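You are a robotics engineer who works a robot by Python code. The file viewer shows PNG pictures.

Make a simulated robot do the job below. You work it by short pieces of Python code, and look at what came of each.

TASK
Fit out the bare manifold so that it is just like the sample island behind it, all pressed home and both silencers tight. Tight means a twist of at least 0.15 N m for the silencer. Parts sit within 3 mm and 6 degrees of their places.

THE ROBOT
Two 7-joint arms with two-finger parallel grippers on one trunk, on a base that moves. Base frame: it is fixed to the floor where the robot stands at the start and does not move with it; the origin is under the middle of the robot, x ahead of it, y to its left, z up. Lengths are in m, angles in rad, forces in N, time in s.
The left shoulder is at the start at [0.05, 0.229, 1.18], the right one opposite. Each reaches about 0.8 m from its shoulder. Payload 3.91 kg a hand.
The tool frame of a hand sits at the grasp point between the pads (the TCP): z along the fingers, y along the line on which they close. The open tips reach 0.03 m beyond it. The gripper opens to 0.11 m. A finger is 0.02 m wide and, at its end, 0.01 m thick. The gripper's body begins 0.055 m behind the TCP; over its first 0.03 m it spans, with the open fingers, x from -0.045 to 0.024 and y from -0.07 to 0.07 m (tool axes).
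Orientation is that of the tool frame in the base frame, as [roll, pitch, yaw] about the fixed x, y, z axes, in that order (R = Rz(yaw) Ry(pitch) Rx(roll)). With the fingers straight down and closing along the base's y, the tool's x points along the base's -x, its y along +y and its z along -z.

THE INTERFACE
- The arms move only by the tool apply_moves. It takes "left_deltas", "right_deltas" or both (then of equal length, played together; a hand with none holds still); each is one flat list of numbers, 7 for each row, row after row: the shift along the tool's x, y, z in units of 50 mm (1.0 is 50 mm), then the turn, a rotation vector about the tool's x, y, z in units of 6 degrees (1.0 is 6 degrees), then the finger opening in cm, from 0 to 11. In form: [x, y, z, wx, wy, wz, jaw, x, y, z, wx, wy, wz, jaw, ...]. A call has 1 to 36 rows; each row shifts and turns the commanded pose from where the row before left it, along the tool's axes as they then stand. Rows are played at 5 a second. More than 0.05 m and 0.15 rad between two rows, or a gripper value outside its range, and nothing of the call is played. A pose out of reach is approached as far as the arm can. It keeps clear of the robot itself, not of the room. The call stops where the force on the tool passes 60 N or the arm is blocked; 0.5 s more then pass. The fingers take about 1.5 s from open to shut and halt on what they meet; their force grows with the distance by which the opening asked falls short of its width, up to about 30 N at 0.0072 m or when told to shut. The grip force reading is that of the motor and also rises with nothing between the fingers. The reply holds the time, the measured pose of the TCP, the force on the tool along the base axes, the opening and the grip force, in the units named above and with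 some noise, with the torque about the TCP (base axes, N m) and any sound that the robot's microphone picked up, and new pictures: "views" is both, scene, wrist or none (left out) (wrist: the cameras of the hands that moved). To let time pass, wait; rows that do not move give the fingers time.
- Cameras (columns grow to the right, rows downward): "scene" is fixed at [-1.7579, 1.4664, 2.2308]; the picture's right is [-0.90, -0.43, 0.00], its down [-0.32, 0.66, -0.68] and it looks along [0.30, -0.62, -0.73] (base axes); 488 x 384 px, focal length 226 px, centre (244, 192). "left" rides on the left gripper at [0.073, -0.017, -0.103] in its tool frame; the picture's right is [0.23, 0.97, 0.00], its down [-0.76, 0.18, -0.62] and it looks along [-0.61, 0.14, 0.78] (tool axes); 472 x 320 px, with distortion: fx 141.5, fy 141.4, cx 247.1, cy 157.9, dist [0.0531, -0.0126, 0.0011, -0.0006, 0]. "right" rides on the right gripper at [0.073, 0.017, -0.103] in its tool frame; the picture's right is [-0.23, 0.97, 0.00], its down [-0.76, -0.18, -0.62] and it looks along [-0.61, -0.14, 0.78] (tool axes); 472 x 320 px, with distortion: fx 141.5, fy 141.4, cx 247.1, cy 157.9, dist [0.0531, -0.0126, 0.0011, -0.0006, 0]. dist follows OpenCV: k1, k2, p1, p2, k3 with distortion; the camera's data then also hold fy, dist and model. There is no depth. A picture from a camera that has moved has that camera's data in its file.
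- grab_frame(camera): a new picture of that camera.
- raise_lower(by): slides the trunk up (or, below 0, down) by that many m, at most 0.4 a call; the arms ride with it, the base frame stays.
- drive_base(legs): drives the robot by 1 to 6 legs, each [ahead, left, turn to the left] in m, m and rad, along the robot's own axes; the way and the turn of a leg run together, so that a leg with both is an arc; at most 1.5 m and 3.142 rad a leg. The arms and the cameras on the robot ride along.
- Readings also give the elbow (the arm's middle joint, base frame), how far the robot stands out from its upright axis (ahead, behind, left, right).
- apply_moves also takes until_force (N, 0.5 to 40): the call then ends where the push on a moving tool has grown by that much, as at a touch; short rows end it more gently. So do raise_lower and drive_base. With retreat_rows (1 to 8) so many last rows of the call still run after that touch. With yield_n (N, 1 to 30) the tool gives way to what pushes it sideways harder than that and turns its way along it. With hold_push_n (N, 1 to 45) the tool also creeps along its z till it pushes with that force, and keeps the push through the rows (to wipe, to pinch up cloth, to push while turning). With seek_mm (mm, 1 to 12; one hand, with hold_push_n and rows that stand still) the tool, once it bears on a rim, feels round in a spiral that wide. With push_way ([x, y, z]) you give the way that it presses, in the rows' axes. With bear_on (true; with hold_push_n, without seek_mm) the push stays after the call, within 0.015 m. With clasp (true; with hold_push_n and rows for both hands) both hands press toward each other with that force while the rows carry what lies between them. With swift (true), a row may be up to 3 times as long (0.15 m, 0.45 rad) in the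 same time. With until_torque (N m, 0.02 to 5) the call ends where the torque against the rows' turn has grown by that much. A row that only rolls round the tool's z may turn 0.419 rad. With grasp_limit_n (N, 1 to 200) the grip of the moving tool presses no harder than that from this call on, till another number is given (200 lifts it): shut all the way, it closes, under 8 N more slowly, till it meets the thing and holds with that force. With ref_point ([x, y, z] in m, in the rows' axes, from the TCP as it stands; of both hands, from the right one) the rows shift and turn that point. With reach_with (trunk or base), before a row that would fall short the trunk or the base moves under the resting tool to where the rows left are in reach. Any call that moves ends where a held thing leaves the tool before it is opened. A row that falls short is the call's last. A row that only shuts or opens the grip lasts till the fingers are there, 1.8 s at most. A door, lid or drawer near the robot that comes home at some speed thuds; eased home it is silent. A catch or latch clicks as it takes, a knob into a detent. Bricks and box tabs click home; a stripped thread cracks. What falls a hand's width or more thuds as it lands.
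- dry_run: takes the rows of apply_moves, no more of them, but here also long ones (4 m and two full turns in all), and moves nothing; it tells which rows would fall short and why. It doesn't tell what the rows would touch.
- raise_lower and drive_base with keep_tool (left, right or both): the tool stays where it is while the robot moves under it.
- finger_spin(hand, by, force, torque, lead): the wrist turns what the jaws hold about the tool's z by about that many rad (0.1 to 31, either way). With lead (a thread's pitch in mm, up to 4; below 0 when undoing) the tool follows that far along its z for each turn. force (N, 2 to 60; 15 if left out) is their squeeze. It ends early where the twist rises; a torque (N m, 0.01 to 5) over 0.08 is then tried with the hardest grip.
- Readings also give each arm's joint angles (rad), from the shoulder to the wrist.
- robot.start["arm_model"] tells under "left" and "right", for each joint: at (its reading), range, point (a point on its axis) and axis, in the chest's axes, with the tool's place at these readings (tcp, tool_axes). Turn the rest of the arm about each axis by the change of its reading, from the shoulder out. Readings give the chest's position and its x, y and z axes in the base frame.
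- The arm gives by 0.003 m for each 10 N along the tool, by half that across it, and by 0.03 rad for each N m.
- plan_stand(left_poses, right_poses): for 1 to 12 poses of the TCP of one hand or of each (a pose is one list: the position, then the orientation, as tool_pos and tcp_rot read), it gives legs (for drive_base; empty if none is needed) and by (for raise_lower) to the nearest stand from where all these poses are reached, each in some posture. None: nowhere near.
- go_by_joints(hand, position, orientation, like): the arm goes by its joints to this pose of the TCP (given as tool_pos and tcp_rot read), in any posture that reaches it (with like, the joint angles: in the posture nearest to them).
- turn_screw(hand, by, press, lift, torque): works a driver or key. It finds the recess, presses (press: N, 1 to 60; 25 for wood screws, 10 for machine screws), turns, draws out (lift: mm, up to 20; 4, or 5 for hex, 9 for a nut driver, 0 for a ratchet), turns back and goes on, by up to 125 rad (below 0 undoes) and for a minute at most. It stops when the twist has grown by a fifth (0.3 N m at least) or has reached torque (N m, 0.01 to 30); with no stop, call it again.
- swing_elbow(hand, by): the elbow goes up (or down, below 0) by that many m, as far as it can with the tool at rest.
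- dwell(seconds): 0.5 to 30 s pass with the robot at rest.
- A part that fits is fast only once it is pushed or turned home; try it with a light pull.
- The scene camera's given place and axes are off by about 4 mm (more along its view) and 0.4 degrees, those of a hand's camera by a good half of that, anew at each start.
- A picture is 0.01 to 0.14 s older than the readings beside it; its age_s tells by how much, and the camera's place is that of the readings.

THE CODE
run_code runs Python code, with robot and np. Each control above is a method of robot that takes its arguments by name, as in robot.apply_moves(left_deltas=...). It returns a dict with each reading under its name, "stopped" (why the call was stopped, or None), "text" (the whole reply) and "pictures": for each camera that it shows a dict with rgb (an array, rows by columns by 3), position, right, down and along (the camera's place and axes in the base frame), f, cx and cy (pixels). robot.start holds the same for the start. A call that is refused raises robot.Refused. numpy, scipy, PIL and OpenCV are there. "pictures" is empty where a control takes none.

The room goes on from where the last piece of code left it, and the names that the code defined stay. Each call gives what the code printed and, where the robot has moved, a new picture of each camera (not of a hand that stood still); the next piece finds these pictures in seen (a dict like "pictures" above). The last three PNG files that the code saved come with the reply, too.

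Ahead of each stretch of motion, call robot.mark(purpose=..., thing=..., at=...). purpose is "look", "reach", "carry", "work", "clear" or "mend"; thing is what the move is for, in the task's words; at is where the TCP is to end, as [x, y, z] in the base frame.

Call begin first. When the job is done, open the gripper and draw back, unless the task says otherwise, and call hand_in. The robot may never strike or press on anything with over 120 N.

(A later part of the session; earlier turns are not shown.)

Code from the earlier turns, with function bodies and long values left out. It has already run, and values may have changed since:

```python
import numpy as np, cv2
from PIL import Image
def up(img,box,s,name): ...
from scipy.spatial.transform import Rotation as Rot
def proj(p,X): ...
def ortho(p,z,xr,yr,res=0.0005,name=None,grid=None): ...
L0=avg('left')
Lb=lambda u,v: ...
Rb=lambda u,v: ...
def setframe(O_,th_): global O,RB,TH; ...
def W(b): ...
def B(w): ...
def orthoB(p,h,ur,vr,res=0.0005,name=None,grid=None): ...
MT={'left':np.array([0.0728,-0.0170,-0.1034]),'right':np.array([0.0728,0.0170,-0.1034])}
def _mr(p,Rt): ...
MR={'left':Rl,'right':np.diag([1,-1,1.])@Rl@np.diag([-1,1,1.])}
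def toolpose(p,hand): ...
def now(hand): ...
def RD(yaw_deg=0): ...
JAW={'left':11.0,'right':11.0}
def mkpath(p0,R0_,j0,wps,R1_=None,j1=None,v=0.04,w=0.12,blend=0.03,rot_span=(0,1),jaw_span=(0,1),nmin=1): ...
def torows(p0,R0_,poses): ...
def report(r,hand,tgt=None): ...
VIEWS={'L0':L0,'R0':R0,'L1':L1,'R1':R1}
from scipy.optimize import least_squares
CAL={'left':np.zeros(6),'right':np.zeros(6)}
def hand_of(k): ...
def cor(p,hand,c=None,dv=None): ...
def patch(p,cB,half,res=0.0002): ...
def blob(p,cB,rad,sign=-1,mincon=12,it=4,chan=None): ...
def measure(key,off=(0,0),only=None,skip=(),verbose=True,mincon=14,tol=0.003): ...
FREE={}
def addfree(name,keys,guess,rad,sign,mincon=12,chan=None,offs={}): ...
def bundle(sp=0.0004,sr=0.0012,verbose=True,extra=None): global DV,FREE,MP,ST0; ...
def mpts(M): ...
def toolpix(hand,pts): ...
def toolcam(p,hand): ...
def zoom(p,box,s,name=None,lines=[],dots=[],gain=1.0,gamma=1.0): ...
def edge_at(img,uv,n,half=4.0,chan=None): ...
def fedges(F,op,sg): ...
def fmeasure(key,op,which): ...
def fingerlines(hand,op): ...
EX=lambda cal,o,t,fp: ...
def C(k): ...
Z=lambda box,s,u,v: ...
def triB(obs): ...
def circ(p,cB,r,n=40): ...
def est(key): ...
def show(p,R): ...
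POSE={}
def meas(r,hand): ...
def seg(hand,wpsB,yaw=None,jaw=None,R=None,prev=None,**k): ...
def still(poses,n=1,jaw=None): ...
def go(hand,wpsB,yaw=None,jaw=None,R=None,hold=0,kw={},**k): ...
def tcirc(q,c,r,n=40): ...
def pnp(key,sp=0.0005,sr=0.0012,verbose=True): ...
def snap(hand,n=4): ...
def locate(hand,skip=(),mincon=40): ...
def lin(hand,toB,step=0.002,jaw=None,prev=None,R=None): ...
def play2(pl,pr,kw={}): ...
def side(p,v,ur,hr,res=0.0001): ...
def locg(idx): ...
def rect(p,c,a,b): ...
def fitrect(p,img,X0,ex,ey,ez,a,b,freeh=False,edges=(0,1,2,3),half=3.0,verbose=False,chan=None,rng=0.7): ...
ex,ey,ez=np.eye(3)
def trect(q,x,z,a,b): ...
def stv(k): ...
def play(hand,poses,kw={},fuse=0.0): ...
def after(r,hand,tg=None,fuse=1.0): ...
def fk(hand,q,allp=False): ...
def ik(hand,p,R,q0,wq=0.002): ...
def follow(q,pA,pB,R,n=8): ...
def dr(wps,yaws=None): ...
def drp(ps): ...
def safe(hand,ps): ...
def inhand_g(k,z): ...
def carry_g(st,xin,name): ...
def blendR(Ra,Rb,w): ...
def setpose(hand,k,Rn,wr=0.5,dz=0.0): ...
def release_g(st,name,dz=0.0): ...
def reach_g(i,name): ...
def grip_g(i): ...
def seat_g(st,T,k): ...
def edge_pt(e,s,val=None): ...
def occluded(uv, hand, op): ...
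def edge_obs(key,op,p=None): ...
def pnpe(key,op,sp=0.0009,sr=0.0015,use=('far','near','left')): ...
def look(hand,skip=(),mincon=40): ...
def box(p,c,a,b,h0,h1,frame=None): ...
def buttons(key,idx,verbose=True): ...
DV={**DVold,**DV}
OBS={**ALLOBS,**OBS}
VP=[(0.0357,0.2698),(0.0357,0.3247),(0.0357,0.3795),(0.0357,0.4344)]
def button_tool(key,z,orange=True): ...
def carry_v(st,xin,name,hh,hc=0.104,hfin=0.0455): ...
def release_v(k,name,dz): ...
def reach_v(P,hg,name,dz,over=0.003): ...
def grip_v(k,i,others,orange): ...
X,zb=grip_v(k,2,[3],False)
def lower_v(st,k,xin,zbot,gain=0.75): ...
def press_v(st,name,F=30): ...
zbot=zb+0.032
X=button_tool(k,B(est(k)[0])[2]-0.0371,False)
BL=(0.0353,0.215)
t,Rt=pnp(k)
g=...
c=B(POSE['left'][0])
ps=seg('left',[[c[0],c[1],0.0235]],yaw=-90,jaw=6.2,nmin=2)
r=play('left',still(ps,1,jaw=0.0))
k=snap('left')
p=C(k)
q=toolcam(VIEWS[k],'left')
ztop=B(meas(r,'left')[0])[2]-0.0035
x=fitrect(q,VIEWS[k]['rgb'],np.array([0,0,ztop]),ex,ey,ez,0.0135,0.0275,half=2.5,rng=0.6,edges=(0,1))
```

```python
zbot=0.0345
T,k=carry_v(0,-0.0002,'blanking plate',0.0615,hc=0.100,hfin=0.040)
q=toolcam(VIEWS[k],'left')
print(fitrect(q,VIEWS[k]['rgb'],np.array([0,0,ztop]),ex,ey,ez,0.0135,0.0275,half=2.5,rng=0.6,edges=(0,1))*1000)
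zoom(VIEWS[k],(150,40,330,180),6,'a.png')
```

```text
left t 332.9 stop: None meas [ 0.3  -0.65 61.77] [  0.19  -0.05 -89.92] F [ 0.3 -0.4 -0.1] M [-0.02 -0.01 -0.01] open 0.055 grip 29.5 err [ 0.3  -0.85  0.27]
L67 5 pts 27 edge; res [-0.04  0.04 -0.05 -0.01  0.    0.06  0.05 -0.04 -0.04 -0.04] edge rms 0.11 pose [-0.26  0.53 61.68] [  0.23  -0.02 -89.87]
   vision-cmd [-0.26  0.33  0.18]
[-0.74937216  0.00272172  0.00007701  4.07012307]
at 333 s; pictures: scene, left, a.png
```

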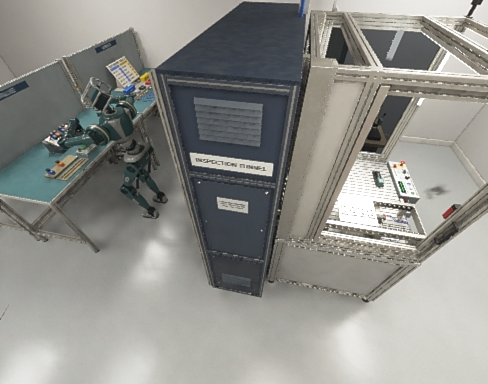

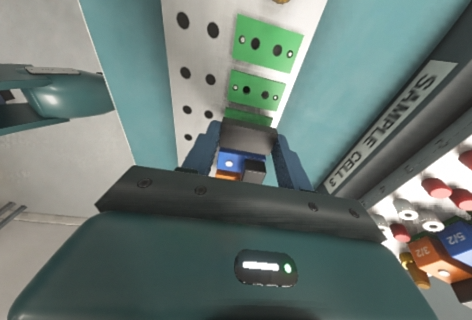

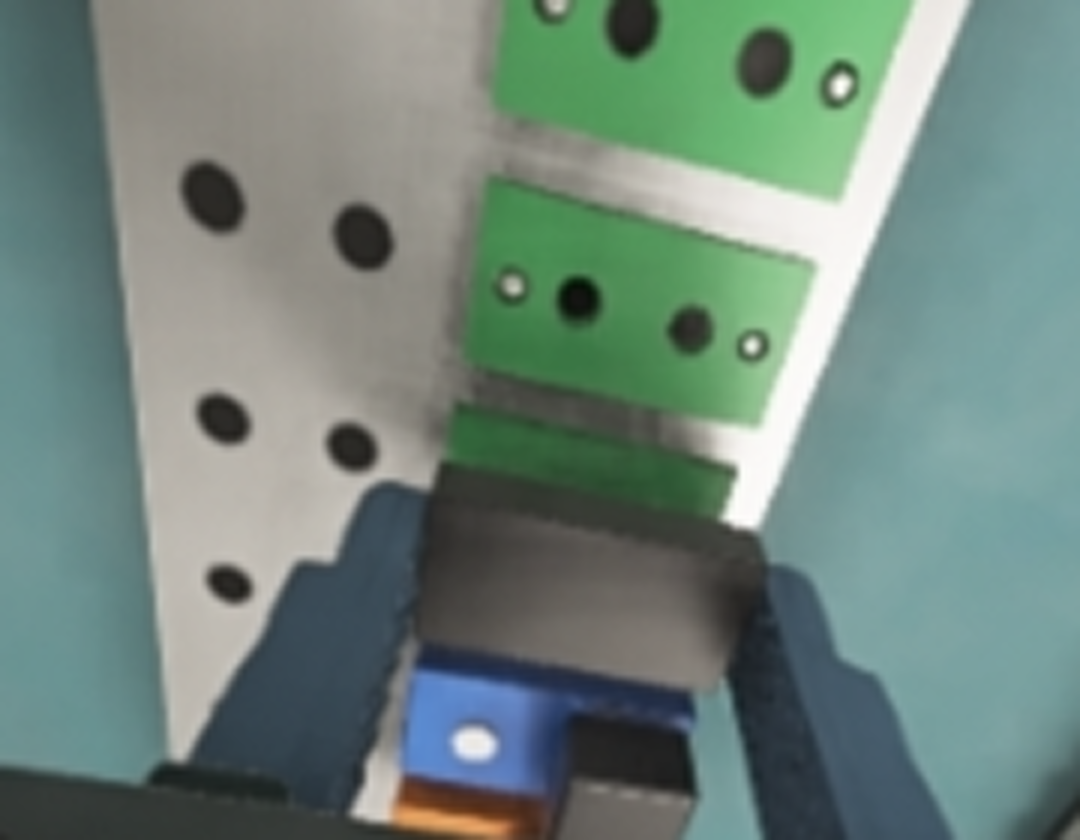

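```python
k=lower_v(0,k,-0.0003,zbot)
if B(POSE['left'][0])[2]-zbot<0.012:
    k=press_v(0,'blanking plate');print('bottom over face',(B(est(k)[0])[2]-zbot)*1000)
```

```text
left t 336.4 stop: stopped in row 15 (left hand): the force on the tool changed by as much as was asked; the commanded pose now lies on the row's line, as far along as the tool got meas [ 0.3   0.89 41.31] [  0.11  -0.06 -89.99] F [-3.4 -0.3  0.7] M [-0.    0.03 -0.01] open 0.055 grip 29.8 err [0.29 0.53 5.81]
    ['heard: snap', "stopped in row 15 (left hand): the force on the tool changed by as much as was asked; the commanded pose now lies on the row's line, as far along as the tool got"]
L68 5 pts 25 edge; res [ 0.05  0.06  0.03 -0.03  0.03  0.    0.03 -0.03 -0.04  0.01] edge rms 0.1 pose [-0.03  0.34 40.77] [  0.12  -0.02 -89.9 ]
   vision-cmd [-0.33 -0.55 -0.54]
bottom over face 6.3
left t 337.9 stop: None meas [-0.07  0.43 40.04] [  0.31  -0.11 -90.01] F [-6.3  4.2 29.9] M [0.12 0.26 0.01] open 0.055 grip 30.2 err [-0.04  0.09 -0.73]
L69 4 pts 25 edge; res [-0.03  0.15 -0.   -0.02  0.    0.01  0.04 -0.07] edge rms 0.11 pose [-0.11  0.23 40.24] [  0.34  -0.02 -89.87]
   vision-cmd [-0.04 -0.2   0.2 ]
bottom over face 5.736207989662096
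at 338 s; pictures: scene, left, a.png
```

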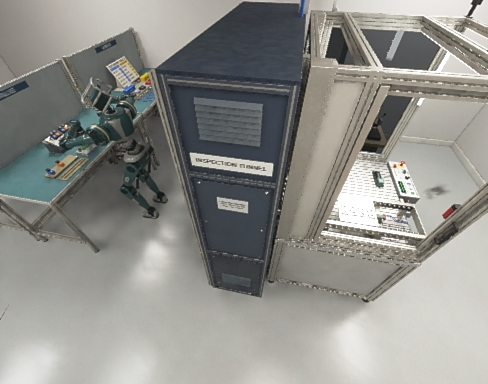

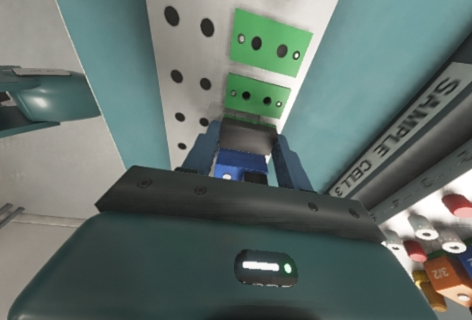

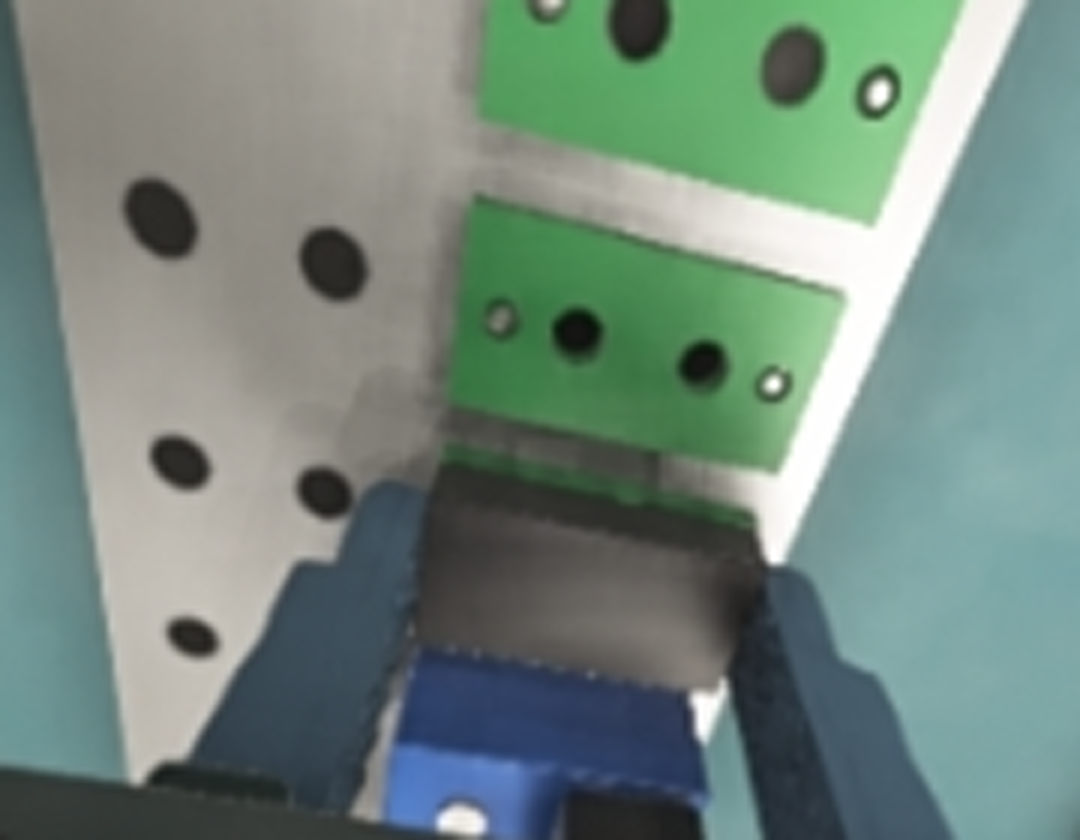

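```python
k=release_v(k,'blanking plate',-0.015)
VP=[(0.0353,v) for _,v in VP]
k=reach_v(VP[1],0.030,'second orange 3/2 valve',-0.015,over=0.001)
buttons(k,[1,3]);t,Rt=pnp(k);print('vision-cmd',(B(t)-B(POSE['left'][0]))*1000)
```

```text
left t 339.3 stop: None meas [-0.04  0.6  40.27] [  0.28  -0.01 -89.93] F [-0.1 -0.1 -0.3] M [-0.03 -0.05  0.  ] open 0.0682 grip 0.1 err [0.07 0.37 0.03]
L70 4 pts 24 edge; res [ 0.02  0.02  0.03  0.05  0.02 -0.03 -0.05 -0.03] edge rms 0.11 pose [-0.07  0.36 40.43] [  0.28   0.08 -89.86]
   vision-cmd [0.05 0.13 0.19]
left t 343.6 stop: None meas [ 35.84 323.63  31.92] [  0.12  -0.05 -90.01] F [0.1 0.3 0.4] M [0.01 0.01 0.  ] open 0.0682 grip 0.0 err [ 0.54 -1.07  0.92]
[1.187, 0.963, -1.255, 1.555, 1.356, -1.56, -1.012]
L71 1 [ 21.24 324.98  22.28] 125 7.9
L71 1 pts rms 0.006 dv [ 0.09 -0.11  0.08 -0.01  0.    0.01] pose [ 36.28 323.83  31.56] [  0.03  -0.09 -89.9 ]
vision-cmd [ 0.98190281 -0.8681153   0.56321664]
at 344 s; pictures: scene, left
```

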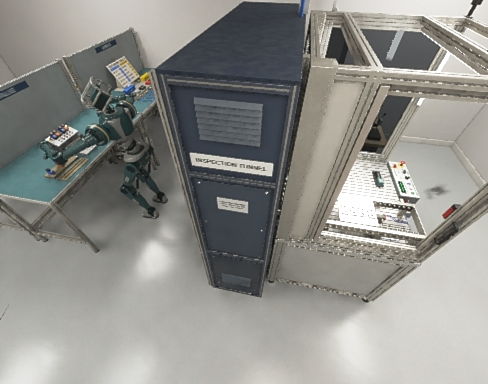

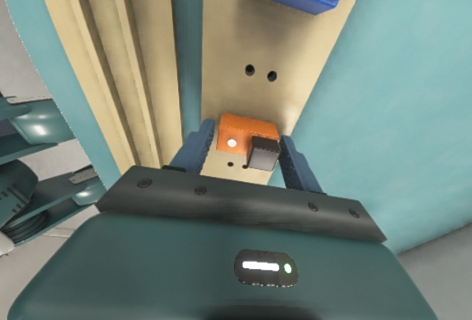

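```python
X,zb=grip_v(k,1,[],True)
zbot=zb+0.032
T,k=carry_v(1,X[0],'second orange 3/2 valve',zbot+0.027,hc=0.110)
X=button_tool(k,zb,True)
zoom(VIEWS[k],(150,40,330,180),6,'a.png')
```

```text
button in tool [  0.95 -14.97   9.36] dia 7.95
left t 344.7 stop: None meas [ 35.48 323.63  31.74] [  0.03  -0.03 -90.01] F [ 0.3 -0.3 -0.3] M [-0.01 -0.01  0.01] open 0.0553 grip 29.2 err [-0.15 -0.2   0.18]
button in tool [  0.75 -14.     9.48] dia 8.1
left t 348.9 stop: None meas [ 0.96 36.7  68.61] [  0.03  -0.   -90.04] F [-0.4  0.4 -0.8] M [-0.    0.02  0.02] open 0.0553 grip 29.9 err [0.96 0.5  0.12]
L73 4 pts 31 edge; res [-0.05  0.11 -0.02  0.07  0.01  0.08  0.06 -0.05] edge rms 0.27 pose [ 1.15 37.64 68.3 ] [ -0.04  -0.02 -89.87]
   vision-cmd [ 1.15  1.44 -0.19]
button in tool [  0.92 -13.93   9.48] dia 8.26
at 349 s; pictures: scene, left, a.png
```

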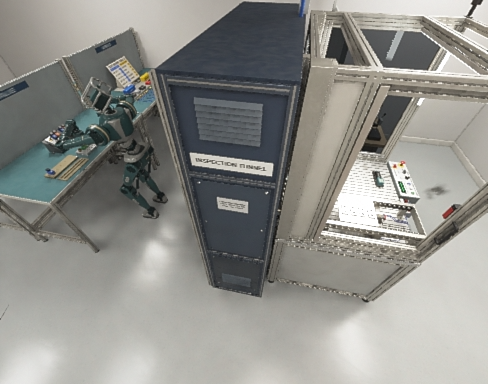

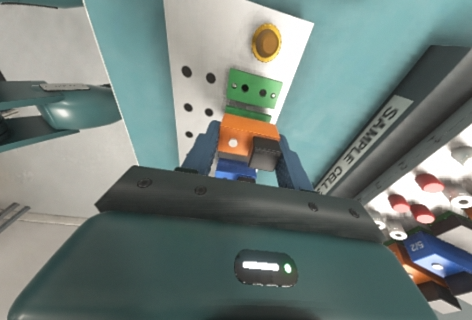

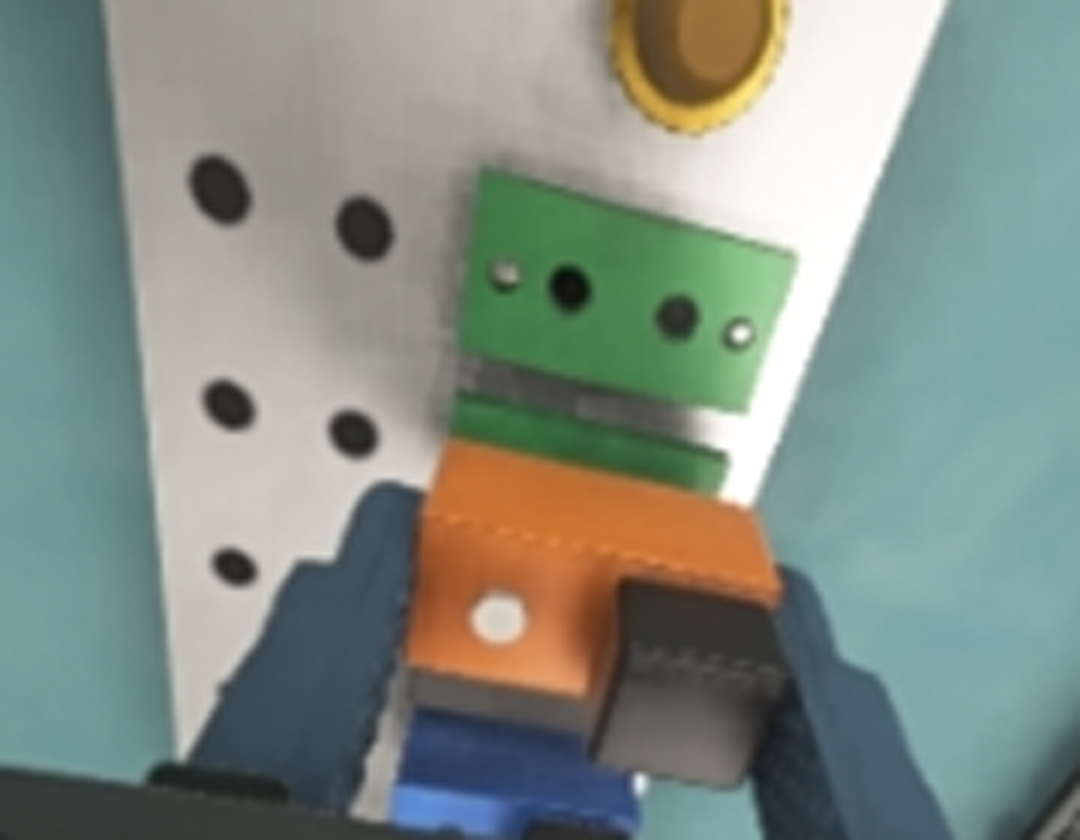

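```python
k=lower_v(1,k,0.00065,zbot,gain=0.8)
if B(POSE['left'][0])[2]-zbot<0.012:
    k=press_v(1,'second orange 3/2 valve');print('bottom over face',(B(est(k)[0])[2]-zbot)*1000)
```

```text
left t 351.9 stop: stopped in row 12 (left hand): the force on the tool changed by as much as was asked; the commanded pose now lies on the row's line, as far along as the tool got meas [-0.16 35.08 52.61] [  0.4   -0.02 -89.97] F [ 0.3  0.  -0.2] M [ 0.03 -0.03 -0.02] open 0.0553 grip 29.8 err [-0.47 -1.48 10.12]
    ["stopped in row 12 (left hand): the force on the tool changed by as much as was asked; the commanded pose now lies on the row's line, as far along as the tool got"]
L74 4 pts 28 edge; res [ 0.01  0.07 -0.01  0.01  0.02  0.07 -0.01 -0.05] edge rms 0.17 pose [-0.53 36.24 52.65] [  0.46  -0.03 -89.82]
   vision-cmd [-0.37  1.16  0.04]
bottom over face 11.2
left t 353.4 stop: None meas [-0.15 36.08 46.73] [  0.33  -0.05 -89.95] F [-0.3  5.5 29.9] M [0.16 0.13 0.01] open 0.0554 grip 30.0 err [ 0.39 -0.16 -5.92]
    ['heard: snap']
L75 4 pts 27 edge; res [-0.01  0.08  0.05  0.05  0.    0.03  0.02 -0.04] edge rms 0.23 pose [-0.28 36.06 46.98] [  0.31  -0.05 -89.84]
   vision-cmd [-0.13 -0.02  0.24]
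bottom over face 5.491295923050823
at 353 s; pictures: scene, left, a.png
```

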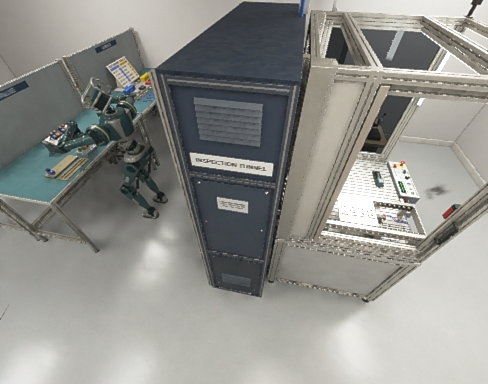

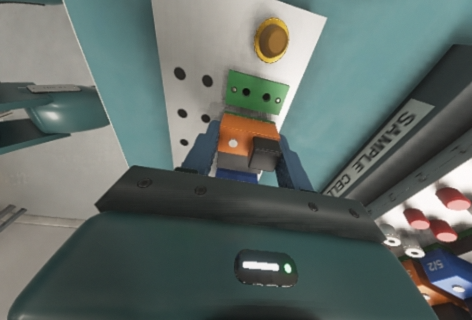

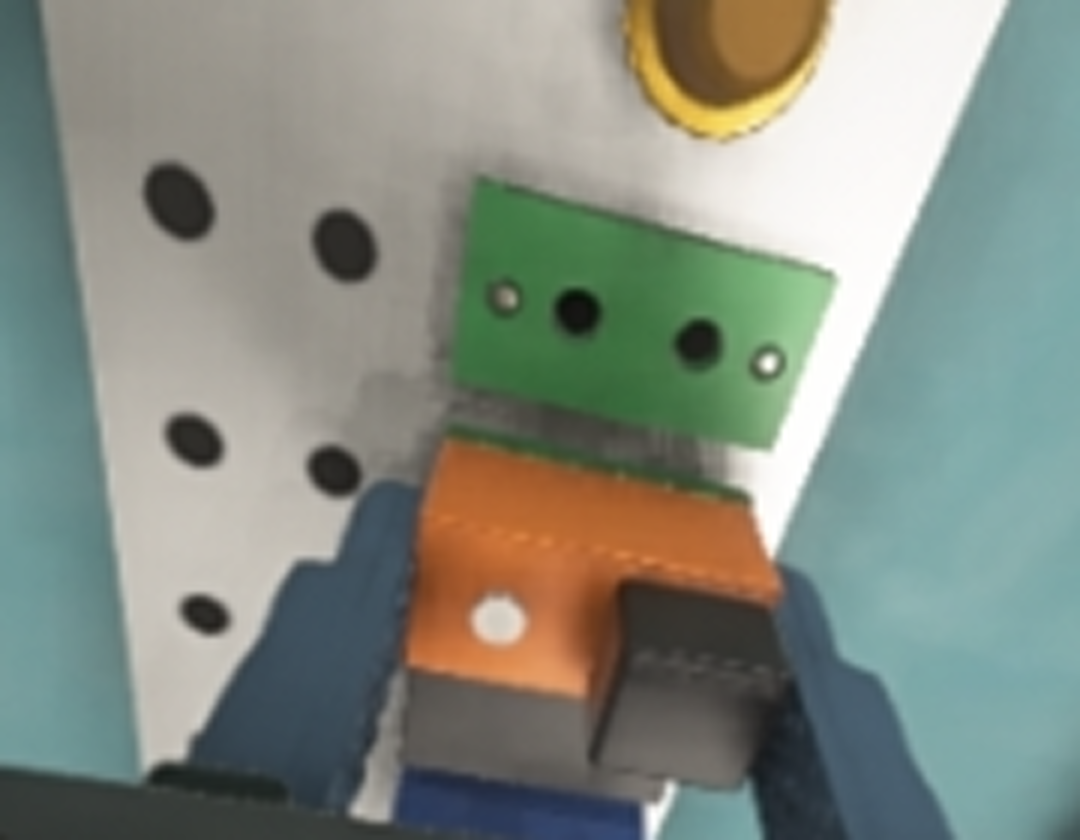

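```python
k=release_v(k,'second orange 3/2 valve',-0.015)
k=reach_v(VP[3],0.030,'second blue 5/2 valve',-0.015,over=0.0005)
buttons(k,[3]);t,Rt=pnp(k);print('vision-cmd',(B(t)-B(POSE['left'][0]))*1000)
```

```text
left t 354.8 stop: None meas [-0.09 36.21 46.95] [  0.26  -0.13 -89.93] F [-0.1  0.8 -0.4] M [0.02 0.04 0.02] open 0.0682 grip 0.1 err [ 0.18  0.15 -0.03]
L76 3 pts 25 edge; res [ 0.03  0.08 -0.02  0.04 -0.01 -0.02] edge rms 0.22 pose [-0.23 36.19 47.09] [  0.24  -0.09 -89.85]
   vision-cmd [0.05 0.14 0.12]
left t 359.5 stop: None meas [ 35.23 433.53  32.7 ] [ -0.18   0.1  -90.06] F [ 0.1 -0.3 -0.1] M [0.04 0.02 0.03] open 0.0682 grip 0.1 err [-0.07 -0.87  2.2 ]
[1.208, 1.089, -1.264, 1.363, 1.41, -1.524, -1.319]
L77 3 [ 20.19 434.57  22.19] 151 8.4
L77 1 pts rms 0.022 dv [ 0.9   0.12  0.02  0.01 -0.03 -0.  ] pose [ 36.74 433.35  32.67] [ -0.21   0.03 -89.89]
vision-cmd [ 1.44337703 -1.04670418  2.16895466]
at 360 s; pictures: scene, left
```

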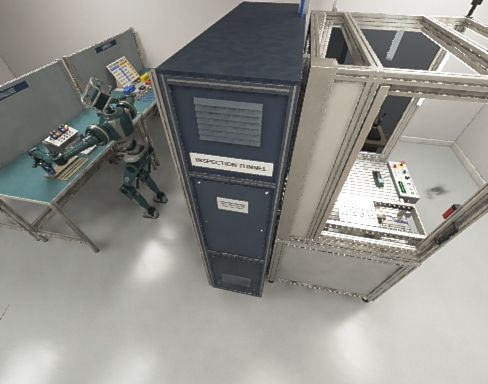

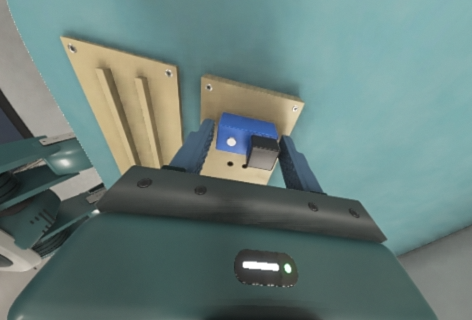

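```python
X,zb=grip_v(k,3,[],False)
zbot=zb+0.032
T,k=carry_v(2,X[0],'second blue 5/2 valve',zbot+0.027,hc=0.110)
X=button_tool(k,zb,False)
zoom(VIEWS[k],(150,40,330,180),6,'a.png')
```

```text
button in tool [  1.18 -15.61  10.47] dia 8.37
left t 360.6 stop: None meas [ 35.69 434.05  30.48] [ -0.15   0.1  -90.05] F [0.8 0.1 2.7] M [ 0.02  0.03 -0.01] open 0.0553 grip 30.0 err [-0.03 -0.01  0.48]
button in tool [  1.79 -13.98   8.12] dia 8.36
left t 365.3 stop: None meas [-0.27 71.96 63.44] [ -0.09   0.07 -90.07] F [ 0.5  0.6 -1.4] M [-0.01  0.03  0.  ] open 0.0553 grip 30.2 err [-0.27 -0.15 -3.68]
L79 2 pts 33 edge; res [ 0.08 -0.03 -0.01 -0.18] edge rms 0.4 pose [-1.2  72.93 63.92] [ -0.09   0.11 -89.98]
   vision-cmd [-1.2   0.83 -3.2 ]
button in tool [  1.99 -14.04   8.12] dia 8.49
at 365 s; pictures: scene, left, a.png
```

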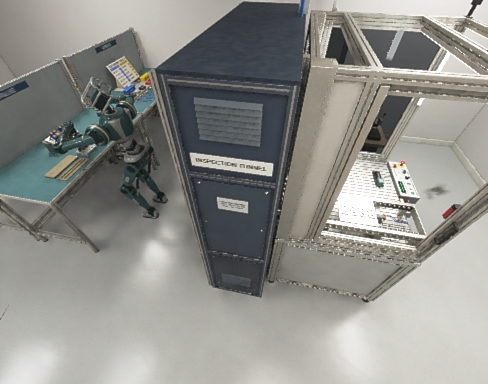

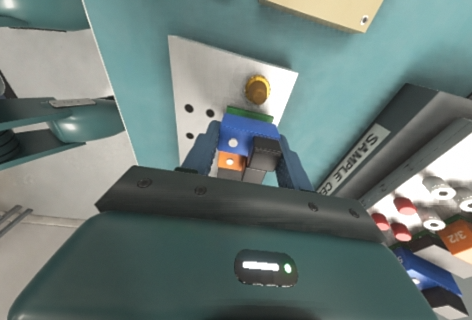

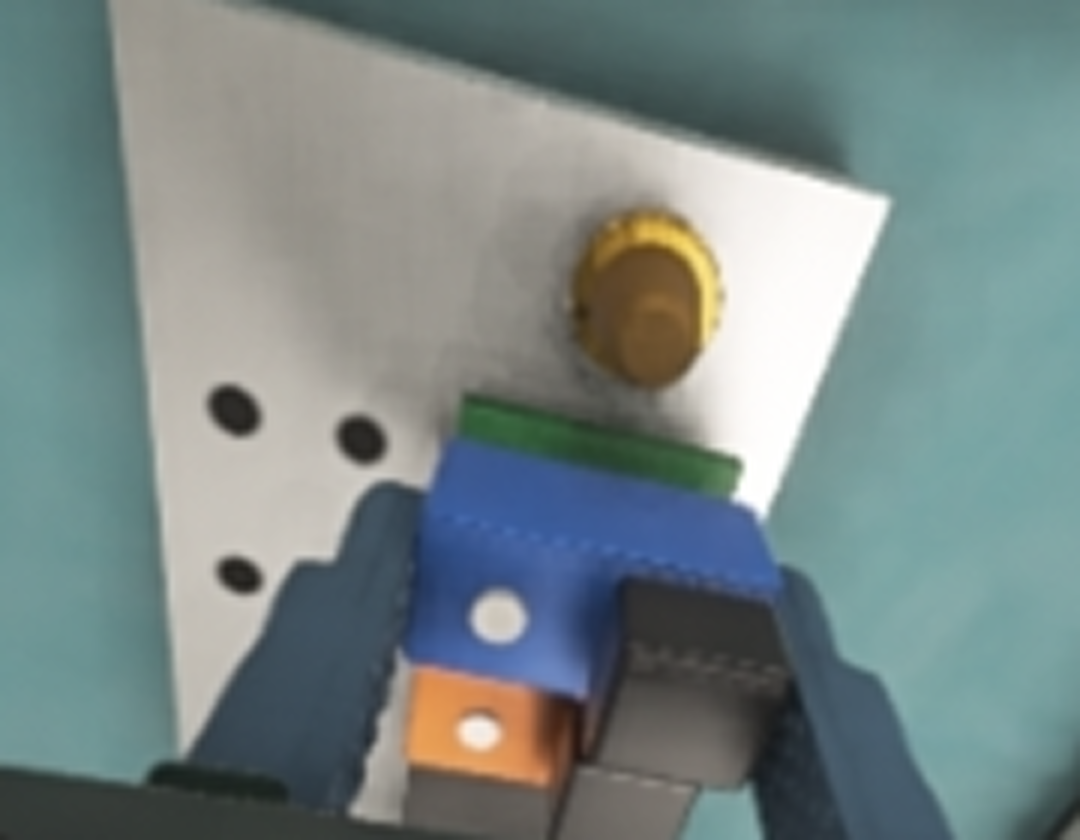

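```python
def valve_fit(key,z0,x0):
    q=toolcam(VIEWS[key],'left');img=VIEWS[key]['rgb']
    # edges in the valve frame (x, y, z from the button): bottom edge, top edges, solenoid edges, side silhouettes
    E=[lambda s:(0.014,0.024*s,0.032),lambda s:(0.0115,0.0145+0.007*s,0.002),lambda s:(-0.0115,0.0145+0.006*s,-0.0165),lambda s:(-0.0135,-0.016+0.006*s,0.002),lambda s:(0.014,0.028,0.026+0.003*s),lambda s:(0.014,-0.028,0.027+0.003*s),lambda s:(0.0,0.003,-0.0165) if False else (0.006*s-0.002,0.0035,-0.0165)]
    out=[]
    for e in E:
        d=[]
        for s in np.linspace(-1,1,7):
            P=lambda s:np.array(e(s))+[x0,0,z0]
            A=proj(q,P(s));Bq=proj(q,P(s+0.01));t=(Bq-A)/np.linalg.norm(Bq-A);n=np.array([-t[1],t[0]])
            m=edge_at(img,A,n,2.6)
            if m:d.append((m[0]-A)@n)
        out.append(np.median(d) if len(d)>3 else np.nan)
    return np.round(out,2)
for key,z0,org in [('L55',0.0080,True),('L61',0.0070,False),('L73',0.0099,True),(k,0.0099,False),(k,0.009,False),(k,0.008,False)]:
    X=button_tool(key,z0,org);print(key,z0,valve_fit(key,z0,X[0]))
a=zoom(VIEWS['L73'],(205,105,295,178),8);b=zoom(VIEWS[k],(205,105,295,178),8)
g=lambda im:cv2.normalize(np.sqrt(sum(cv2.Sobel(im[...,c].astype(np.float32),-1,1,0,ksize=5)**2+cv2.Sobel(im[...,c].astype(np.float32),-1,0,1,ksize=5)**2 for c in range(3)))**0.6,None,0,255,cv2.NORM_MINMAX).astype(np.uint8)
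Image.fromarray(np.hstack([np.dstack([g(a),g(b),g(b)]),b])).save('a.png')
```

```text
button in tool [ -0.14 -13.84   8.  ] dia 8.28
L55 0.008 [ 0.34  0.45  1.73 -0.27 -0.69  0.14   nan]
button in tool [ -0.18 -13.91   7.  ] dia 8.4
L61 0.007 [ 0.56 -0.27  0.77 -0.38 -1.03  0.6    nan]
button in tool [  0.66 -13.92   9.9 ] dia 8.29
L73 0.0099 [ 0.31  0.48  0.62 -0.07 -0.76  0.31   nan]
button in tool [  0.84 -13.99   9.9 ] dia 8.64
L79 0.0099 [ 0.35 -0.01   nan -0.23 -0.83 -0.26   nan]
button in tool [  1.42 -14.01   9.  ] dia 8.55
L79 0.009 [ 0.54  0.42   nan -0.32 -1.2  -0.23   nan]
button in tool [  2.07 -14.04   8.  ] dia 8.49
L79 0.008 [ 0.77  0.61   nan -0.41 -1.56 -0.18  0.4 ]
at 365 s; pictures: a.png
```

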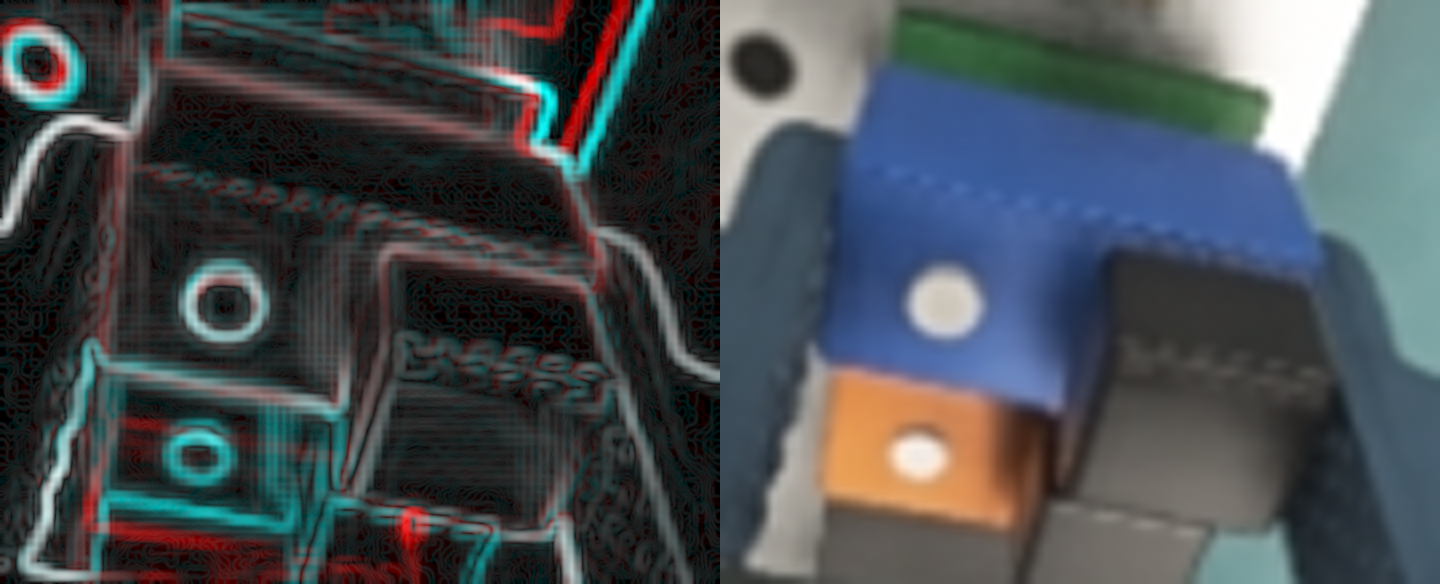

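```python
zb=0.0098;zbot=zb+0.032
k=lower_v(2,k,0.00085,zbot,gain=0.55)
if B(POSE['left'][0])[2]-zbot<0.012:
    k=press_v(2,'second blue 5/2 valve');print('bottom over face',(B(est(k)[0])[2]-zbot)*1000)
```

```text
left t 368.2 stop: stopped in row 12 (left hand): the force on the tool changed by as much as was asked; the commanded pose now lies on the row's line, as far along as the tool got meas [-0.89 71.88 51.76] [  0.27  -0.04 -90.03] F [ 0.6  0.5 -0.8] M [-0.03  0.04  0.01] open 0.0553 grip 30.1 err [-0.4  -1.12  8.96]
    ["stopped in row 12 (left hand): the force on the tool changed by as much as was asked; the commanded pose now lies on the row's line, as far along as the tool got"]
L80 2 pts 33 edge; res [ 0.04 -0.04 -0.02 -0.29] edge rms 0.54 pose [-0.56 72.24 51.37] [  0.29   0.02 -90.  ]
   vision-cmd [ 0.32  0.36 -0.39]
bottom over face 9.6
left t 369.7 stop: None meas [-0.15 72.24 45.83] [  0.7   -0.12 -90.02] F [ 0.8  1.2 28.5] M [0.14 0.22 0.  ] open 0.0556 grip 30.1 err [ 0.42  0.   -5.53]
    ['heard: snap']
L81 2 pts 32 edge; res [ 0.04 -0.12  0.09 -0.21] edge rms 0.64 pose [-0.6  72.16 45.8 ] [  0.7   -0.09 -89.97]
   vision-cmd [-0.45 -0.09 -0.03]
bottom over face 4.001607793451434
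at 370 s; pictures: scene, left, a.png
```

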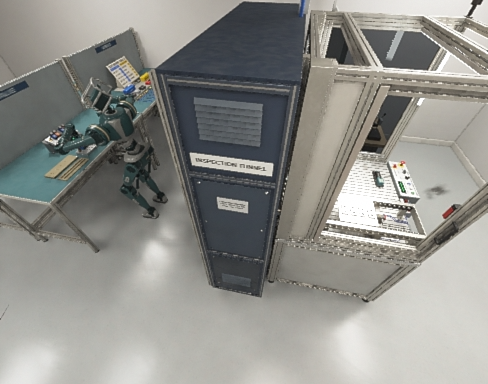

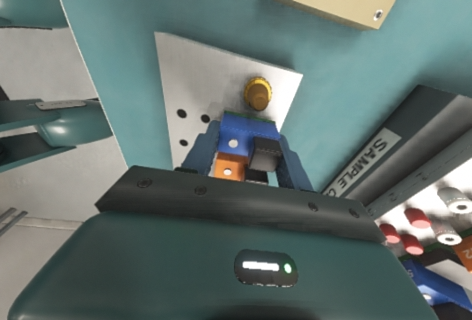

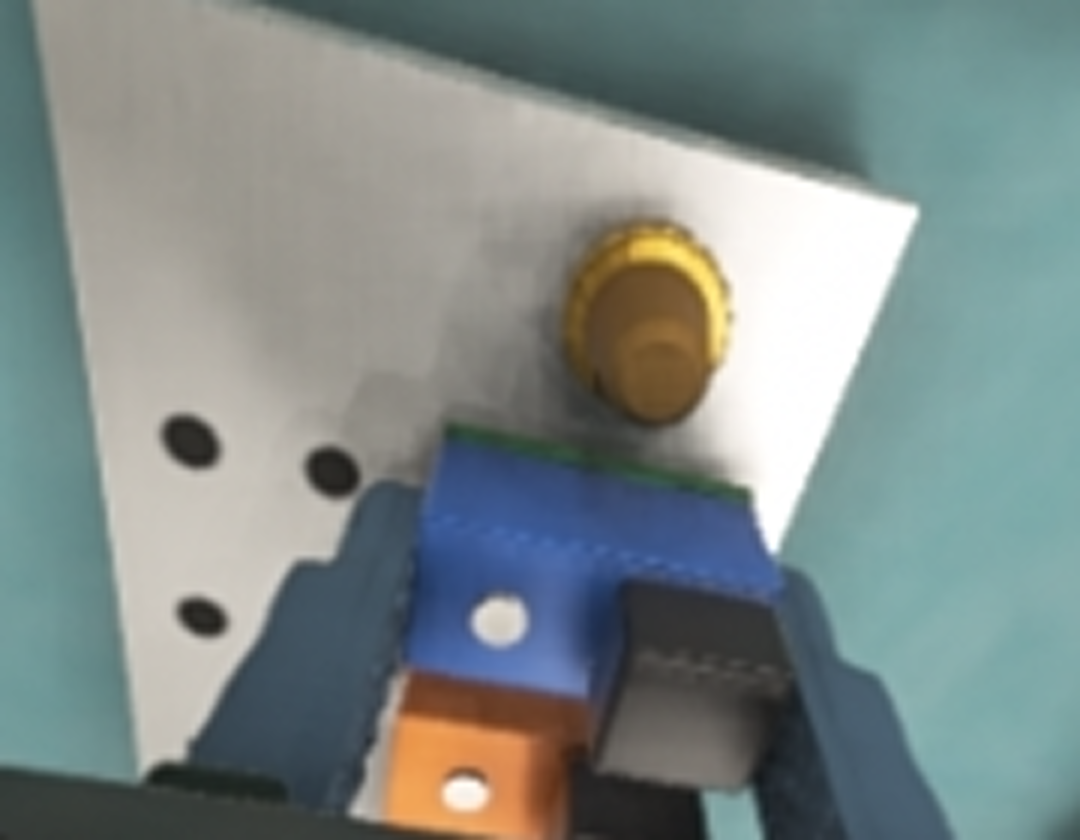

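```python
kLast=k
def fitcirc(p,img,X0,ex,ey,r,angs=None,half=2.8,freer=True,verbose=False):
    angs=np.arange(0,360,15) if angs is None else np.array(angs);x=np.array([0,0,r])
    pt=lambda x,a:X0+ex*(x[0]+x[2]*np.cos(a))+ey*(x[1]+x[2]*np.sin(a))
    for it in range(4):
        ob=[]
        for a in np.radians(angs):
            A=proj(p,pt(x,a));Bq=proj(p,pt(x,a+0.01));t=(Bq-A)/np.linalg.norm(Bq-A);n=np.array([-t[1],t[0]])
            if not(4<A[0]<467 and 4<A[1]<315): continue
            m=edge_at(img,A,n,half)
            if m: ob.append((a,m[0],n))
        if len(ob)<5: return None
        f=lambda x:np.r_[[(proj(p,pt(x,a))-m)@n/0.15 for a,m,n in ob],(x[2]-r)/(0.001 if freer else 1e-5)]
        s=least_squares(f,x,x_scale=1e-3,loss='cauchy');x=s.x
    if verbose: print(np.round(s.fun*0.15,1))
    return x,len(ob),np.median(np.abs(s.fun[:-1]))*0.15
for j,u in enumerate([-0.040,-0.095]):
    for i,v in enumerate([-0.375,-0.425]):
        obs=[]
        for kk in ['R2','R21','R3','R4','R13']:
            p=C(kk);g=W([u,v,-0.001]);uv=proj(p,g)
            if not(12<uv[0]<460 and 12<uv[1]<160): continue
            f=fitcirc(p,VIEWS[kk]['rgb'],g,RB[:,0],RB[:,1],0.007)
            if f: print(kk,i,j,(f[0]*1000).round(2),f[1],round(f[2],2));obs.append((kk,proj(p,g+RB@[f[0][0],f[0][1],0])))
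        print('red',i,j,triB(obs)[0])
for n,v in FREE.items():
    if n[0]=='w': print(n,(v*1000).round(1))
a=zoom(VIEWS['L73'],(372,130,472,310),5);b=zoom(VIEWS['L61'],(372,110,472,290),5)
Image.fromarray(np.hstack([a,b])).transpose(Image.ROTATE_90).save('a.png')
up(VIEWS['R2']['rgb'][::-1,::-1],(0,65,100,150),10,'b.png')
```

```text
R2 0 0 [-0.39 -2.64  7.13] 24 0.14
R21 0 0 [ 0.13 -3.61  6.99] 24 0.18
R3 0 0 [ 1.33 -1.98  7.17] 24 0.18
R4 0 0 [ 1.09 -0.88  7.47] 24 0.41
R13 0 0 [ 0.88 -2.97  7.49] 24 0.16
red 0 0 [ -39.2 -379.    -3.3]
R2 1 0 [-0.1  -1.83  7.14] 24 0.11
R21 1 0 [-0.09 -2.88  6.86] 24 0.1
R3 1 0 [ 1.63 -1.32  7.12] 24 0.21
R13 1 0 [ 0.8  -1.84  7.33] 24 0.11
red 1 0 [ -39.2 -428.9   -3.3]
R2 0 1 [ 0.65 -2.6   7.07] 24 0.16
R21 0 1 [ 0.61 -3.64  7.04] 24 0.17
red 0 1 [ -94.4 -379.5   -3.5]
R2 1 1 [ 0.84 -1.79  7.22] 24 0.16
R21 1 1 [ 0.12 -1.99  7.48] 24 0.08
red 1 1 [ -94.6 -428.7   -3.4]
('w', 0, 0) [ -39.9 -209.6   -0.5]
('w', 0, 1) [ -94.8 -209.6   -0.6]
('w', 1, 0) [ -39.9 -259.3   -1.1]
('w', 1, 1) [ -94.8 -259.5   -0.5]
('w', 2, 0) [ -40.1 -309.1   -0.1]
('w', 2, 1) [ -94.7 -309.2   -0.2]
at 370 s; pictures: a.png, b.png
```

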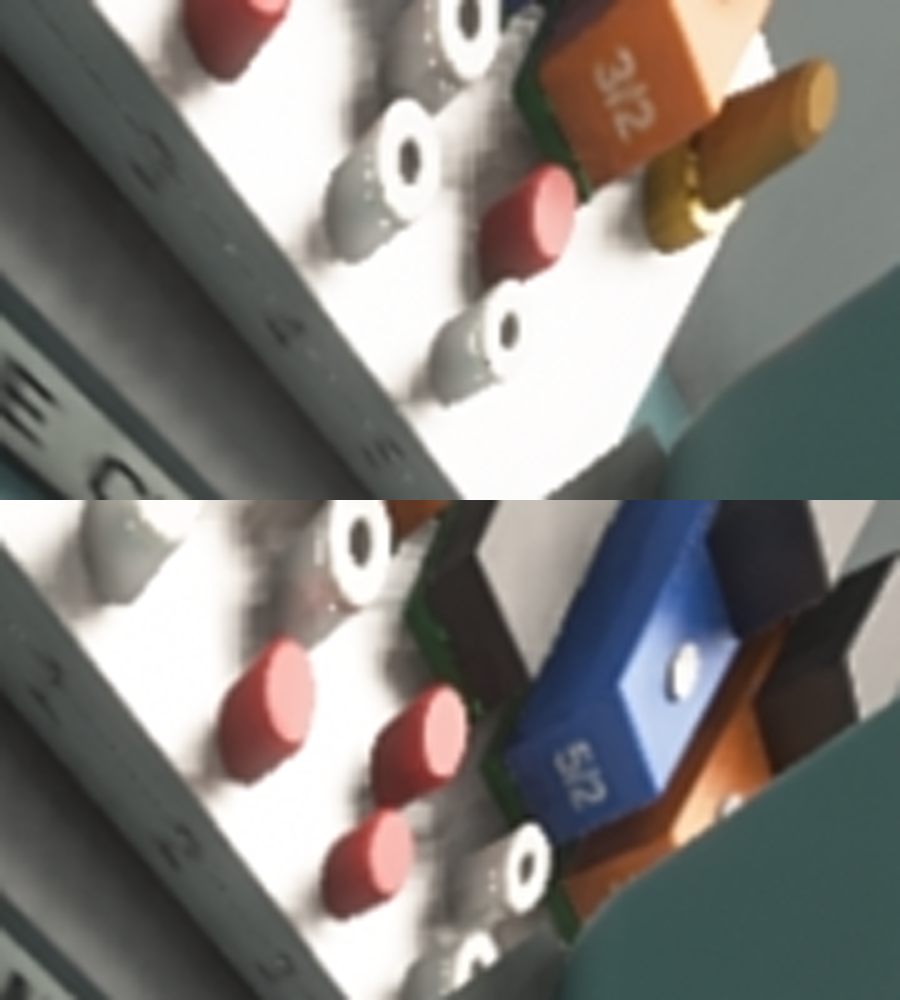

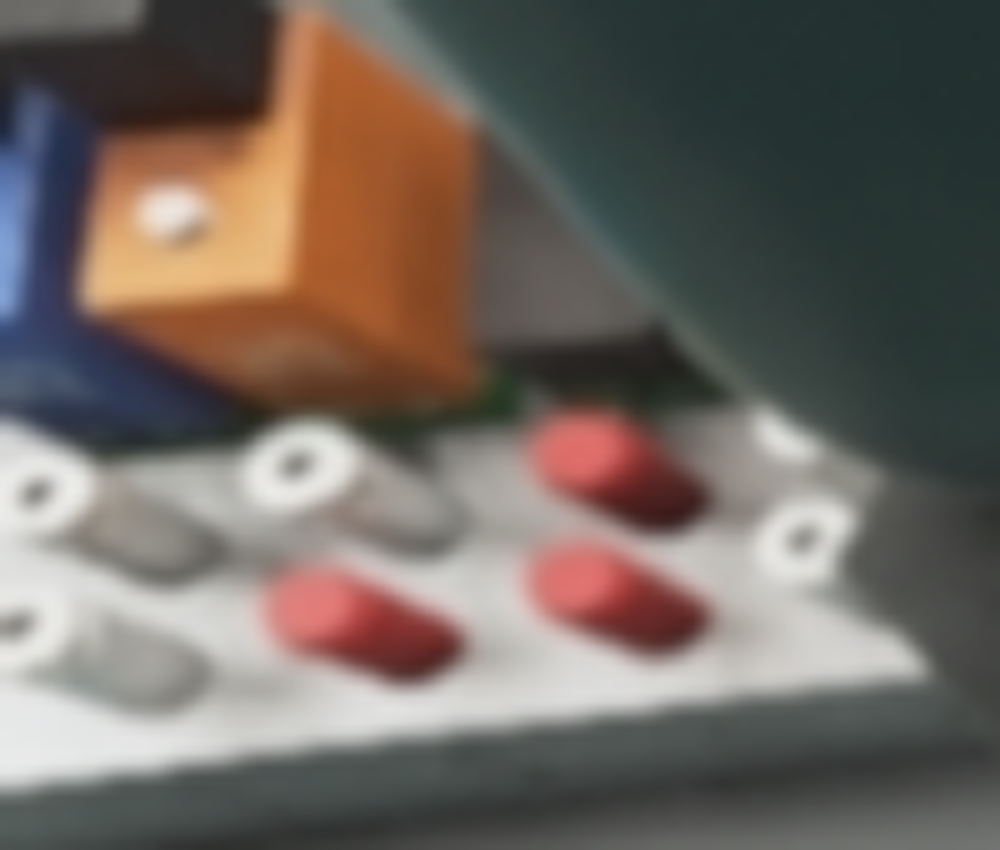

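```python
for i,v in enumerate([-0.3793,-0.4291]):
    for j,u in enumerate([-0.0398,-0.0947]): FREE[('r',i,j)]=np.array([u,v,-0.0035])
def fakecam(hand,pB,yaw):
    Rt=RD(yaw);c=CAL[hand];R=Rt@Rot.from_rotvec(c[3:]).as_matrix()@MR[hand]
    q=dict(L0);q['position']=W(pB)+Rt@(MT[hand]+c[:3]);q['right'],q['down'],q['along']=R.T;return q
pts=W(np.array([[-0.071,-0.074,0],[-0.071,0.074,0],[0,-0.113,0.03],[0.02,-0.074,0.055],[0.02,0.074,0.055],[0,0.113,0.03]]))
for pB,yaw in [((-0.10,0.30,0.15),0),((-0.10,0.30,0.15),-20),((-0.05,0.30,0.15),0),((-0.02,0.28,0.14),0),((-0.02,0.28,0.14),-15),((0.0,0.27,0.15),-20),((0.0,0.27,0.15),-90),((-0.16,0.25,0.15),-90)]:
    print(pB,yaw,proj(fakecam('left',pB,yaw),pts).round().astype(int).tolist())
```

```text
(-0.1, 0.3, 0.15) 0 [[-12, 59], [100, 83], [-30, 109], [-15, 132], [96, 150], [130, 137]]
(-0.1, 0.3, 0.15) -20 [[57, 137], [131, 129], [57, 176], [72, 190], [143, 183], [163, 165]]
(-0.05, 0.3, 0.15) 0 [[-1000, -1000], [85, 42], [-43, 78], [-37, 101], [81, 122], [120, 109]]
(-0.02, 0.28, 0.14) 0 [[-1000, -1000], [86, 16], [-1000, -1000], [-43, 85], [81, 108], [125, 94]]
(-0.02, 0.28, 0.14) -15 [[-1, 73], [99, 68], [-3, 128], [13, 147], [112, 144], [141, 124]]
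(0.0, 0.27, 0.15) -20 [[16, 78], [106, 65], [18, 132], [34, 148], [124, 139], [149, 117]]
(0.0, 0.27, 0.15) -90 [[200, 207], [201, 173], [220, 225], [227, 228], [236, 197], [231, 176]]
(-0.16, 0.25, 0.15) -90 [[251, 209], [265, 178], [270, 228], [282, 231], [306, 202], [302, 181]]
at 370 s; pictures: none, as the robot has not moved
```

```python
k=release_v(kLast,'second blue 5/2 valve',-0.015)
c=B(POSE['left'][0])
pl=[(W([c[0],c[1],c[2]+0.017]),POSE['left'][1],JAW['left'])]
pl=seg('left',[[c[0],c[1],0.125],[0.0,0.30,0.15]],yaw=-15,prev=pl,v=0.035,w=0.14,blend=0.03,rot_span=(0.3,1))
kR=snap('right');OBS[kR]={};DV[kR]=np.zeros(6)
TAKEN=set()
def trayobs(key):
    p=C(key);OBS.setdefault(key,{})
    for n,g in FREE.items():
        if n[0] not in('w','r') or n in TAKEN: continue
        uv=proj(p,W(g))
        if not(14<uv[0]<458 and 14<uv[1]<150): continue
        f=fitcirc(p,VIEWS[key]['rgb'],W(g),RB[:,0],RB[:,1],0.0075 if n[0]=='w' else 0.007)
        if f and f[2]<0.25 and np.hypot(*f[0][:2])<0.004 and abs(f[0][2]-0.0073)<0.0006:
            OBS[key][n]=proj(p,W(g+[f[0][0],f[0][1],0]));print('  ',n,(f[0]*1000).round(2),f[1],round(f[2],2))
trayobs(kR);pnp(kR);setpose('right',kR,RD(0))
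P=FREE[('w',2,0)]
pr=seg('right',[[P[0],P[1],0.0195]],yaw=0,jaw=2.6,v=0.02)
safe('left',pl)
robot.mark(purpose='reach',thing='white fitting',at=list(W([P[0],P[1],0.0165])))
r=play2(pl,pr)
POSE['right']=(pr[-1][0],RD(0))
k=snap('right');DV[k]=np.zeros(6);trayobs(k);t,Rt=pnp(k);print('vision-cmd',(B(t)-B(POSE['right'][0]))*1000)
zoom(VIEWS[k],(190,90,310,185),8,'b.png',[circ(C(k),P,0.0075)])
kLp=snap('left');up(VIEWS[kLp]['rgb'][::-1,::-1],(472-200,320-190,472,320-20),6,'a.png')
```

```text
left t 371.1 stop: None meas [-0.12 72.36 45.92] [  0.59  -0.12 -90.02] F [-0.2 -0.1  0. ] M [-0.04  0.02  0.  ] open 0.0683 grip 0.0 err [0.48 0.2  0.12]
L82 1 pts 31 edge; res [ 0.03 -0.45] edge rms 0.65 pose [-0.48 72.1  46.03] [  0.57  -0.12 -89.92]
   vision-cmd [ 0.11 -0.06  0.23]
   ('w', 1, 1) [ 1.51 -0.19  7.84] 24 0.09
   ('w', 2, 0) [ 1.94 -0.44  7.89] 24 0.07
   ('w', 2, 1) [ 1.54 -0.34  7.76] 24 0.08
   ('r', 0, 0) [ 2.04 -1.13  7.28] 24 0.23
   ('r', 0, 1) [ 2.02 -0.69  7.11] 24 0.09
   ('r', 1, 0) [ 2.26 -0.62  6.92] 24 0.11
   ('r', 1, 1) [ 1.74 -0.59  6.99] 24 0.14
R83 7 pts rms 0.139 dv [-1.54 -0.15 -0.72 -0.19  0.74 -1.65] pose [ -39.39 -309.49  109.78] [ 0.12 -0.02  0.27]
left t 375.8 stop: None meas [  0.78 299.7  150.77] [  0.06   0.16 -15.22] F [-0.2  1.3 -0.2] M [-0.04 -0.02 -0.01] open 0.0683 grip 0.0 err [ 0.78 -0.3   0.77]
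right t 375.8 stop: None meas [ -38.48 -309.23   19.83] [-0.03  0.19  0.42] F [-0.4  0.6 -0.1] M [-0.04 -0.01  0.02] open 0.0259 grip 0.1 err [ 1.62 -0.09  0.33]
   ('w', 0, 1) [1.9  1.15 7.86] 24 0.07
   ('w', 1, 0) [2.54 1.03 7.73] 24 0.07
   ('w', 1, 1) [1.68 0.78 7.87] 24 0.13
   ('w', 2, 1) [1.68 0.65 7.82] 24 0.09
   ('r', 0, 0) [2.33 0.04 6.81] 24 0.1
   ('r', 0, 1) [1.77 0.1  6.76] 24 0.23
   ('r', 1, 1) [ 1.99 -0.03  6.73] 24 0.1
R84 7 pts rms 0.169 dv [-1.52 -1.07 -0.75 -0.49  0.98 -0.24] pose [ -39.74 -309.56   19.16] [0.02 0.16 0.36]
vision-cmd [ 0.35999953 -0.41487386 -0.33616874]
at 376 s; pictures: scene, right, left, b.png, a.png
```

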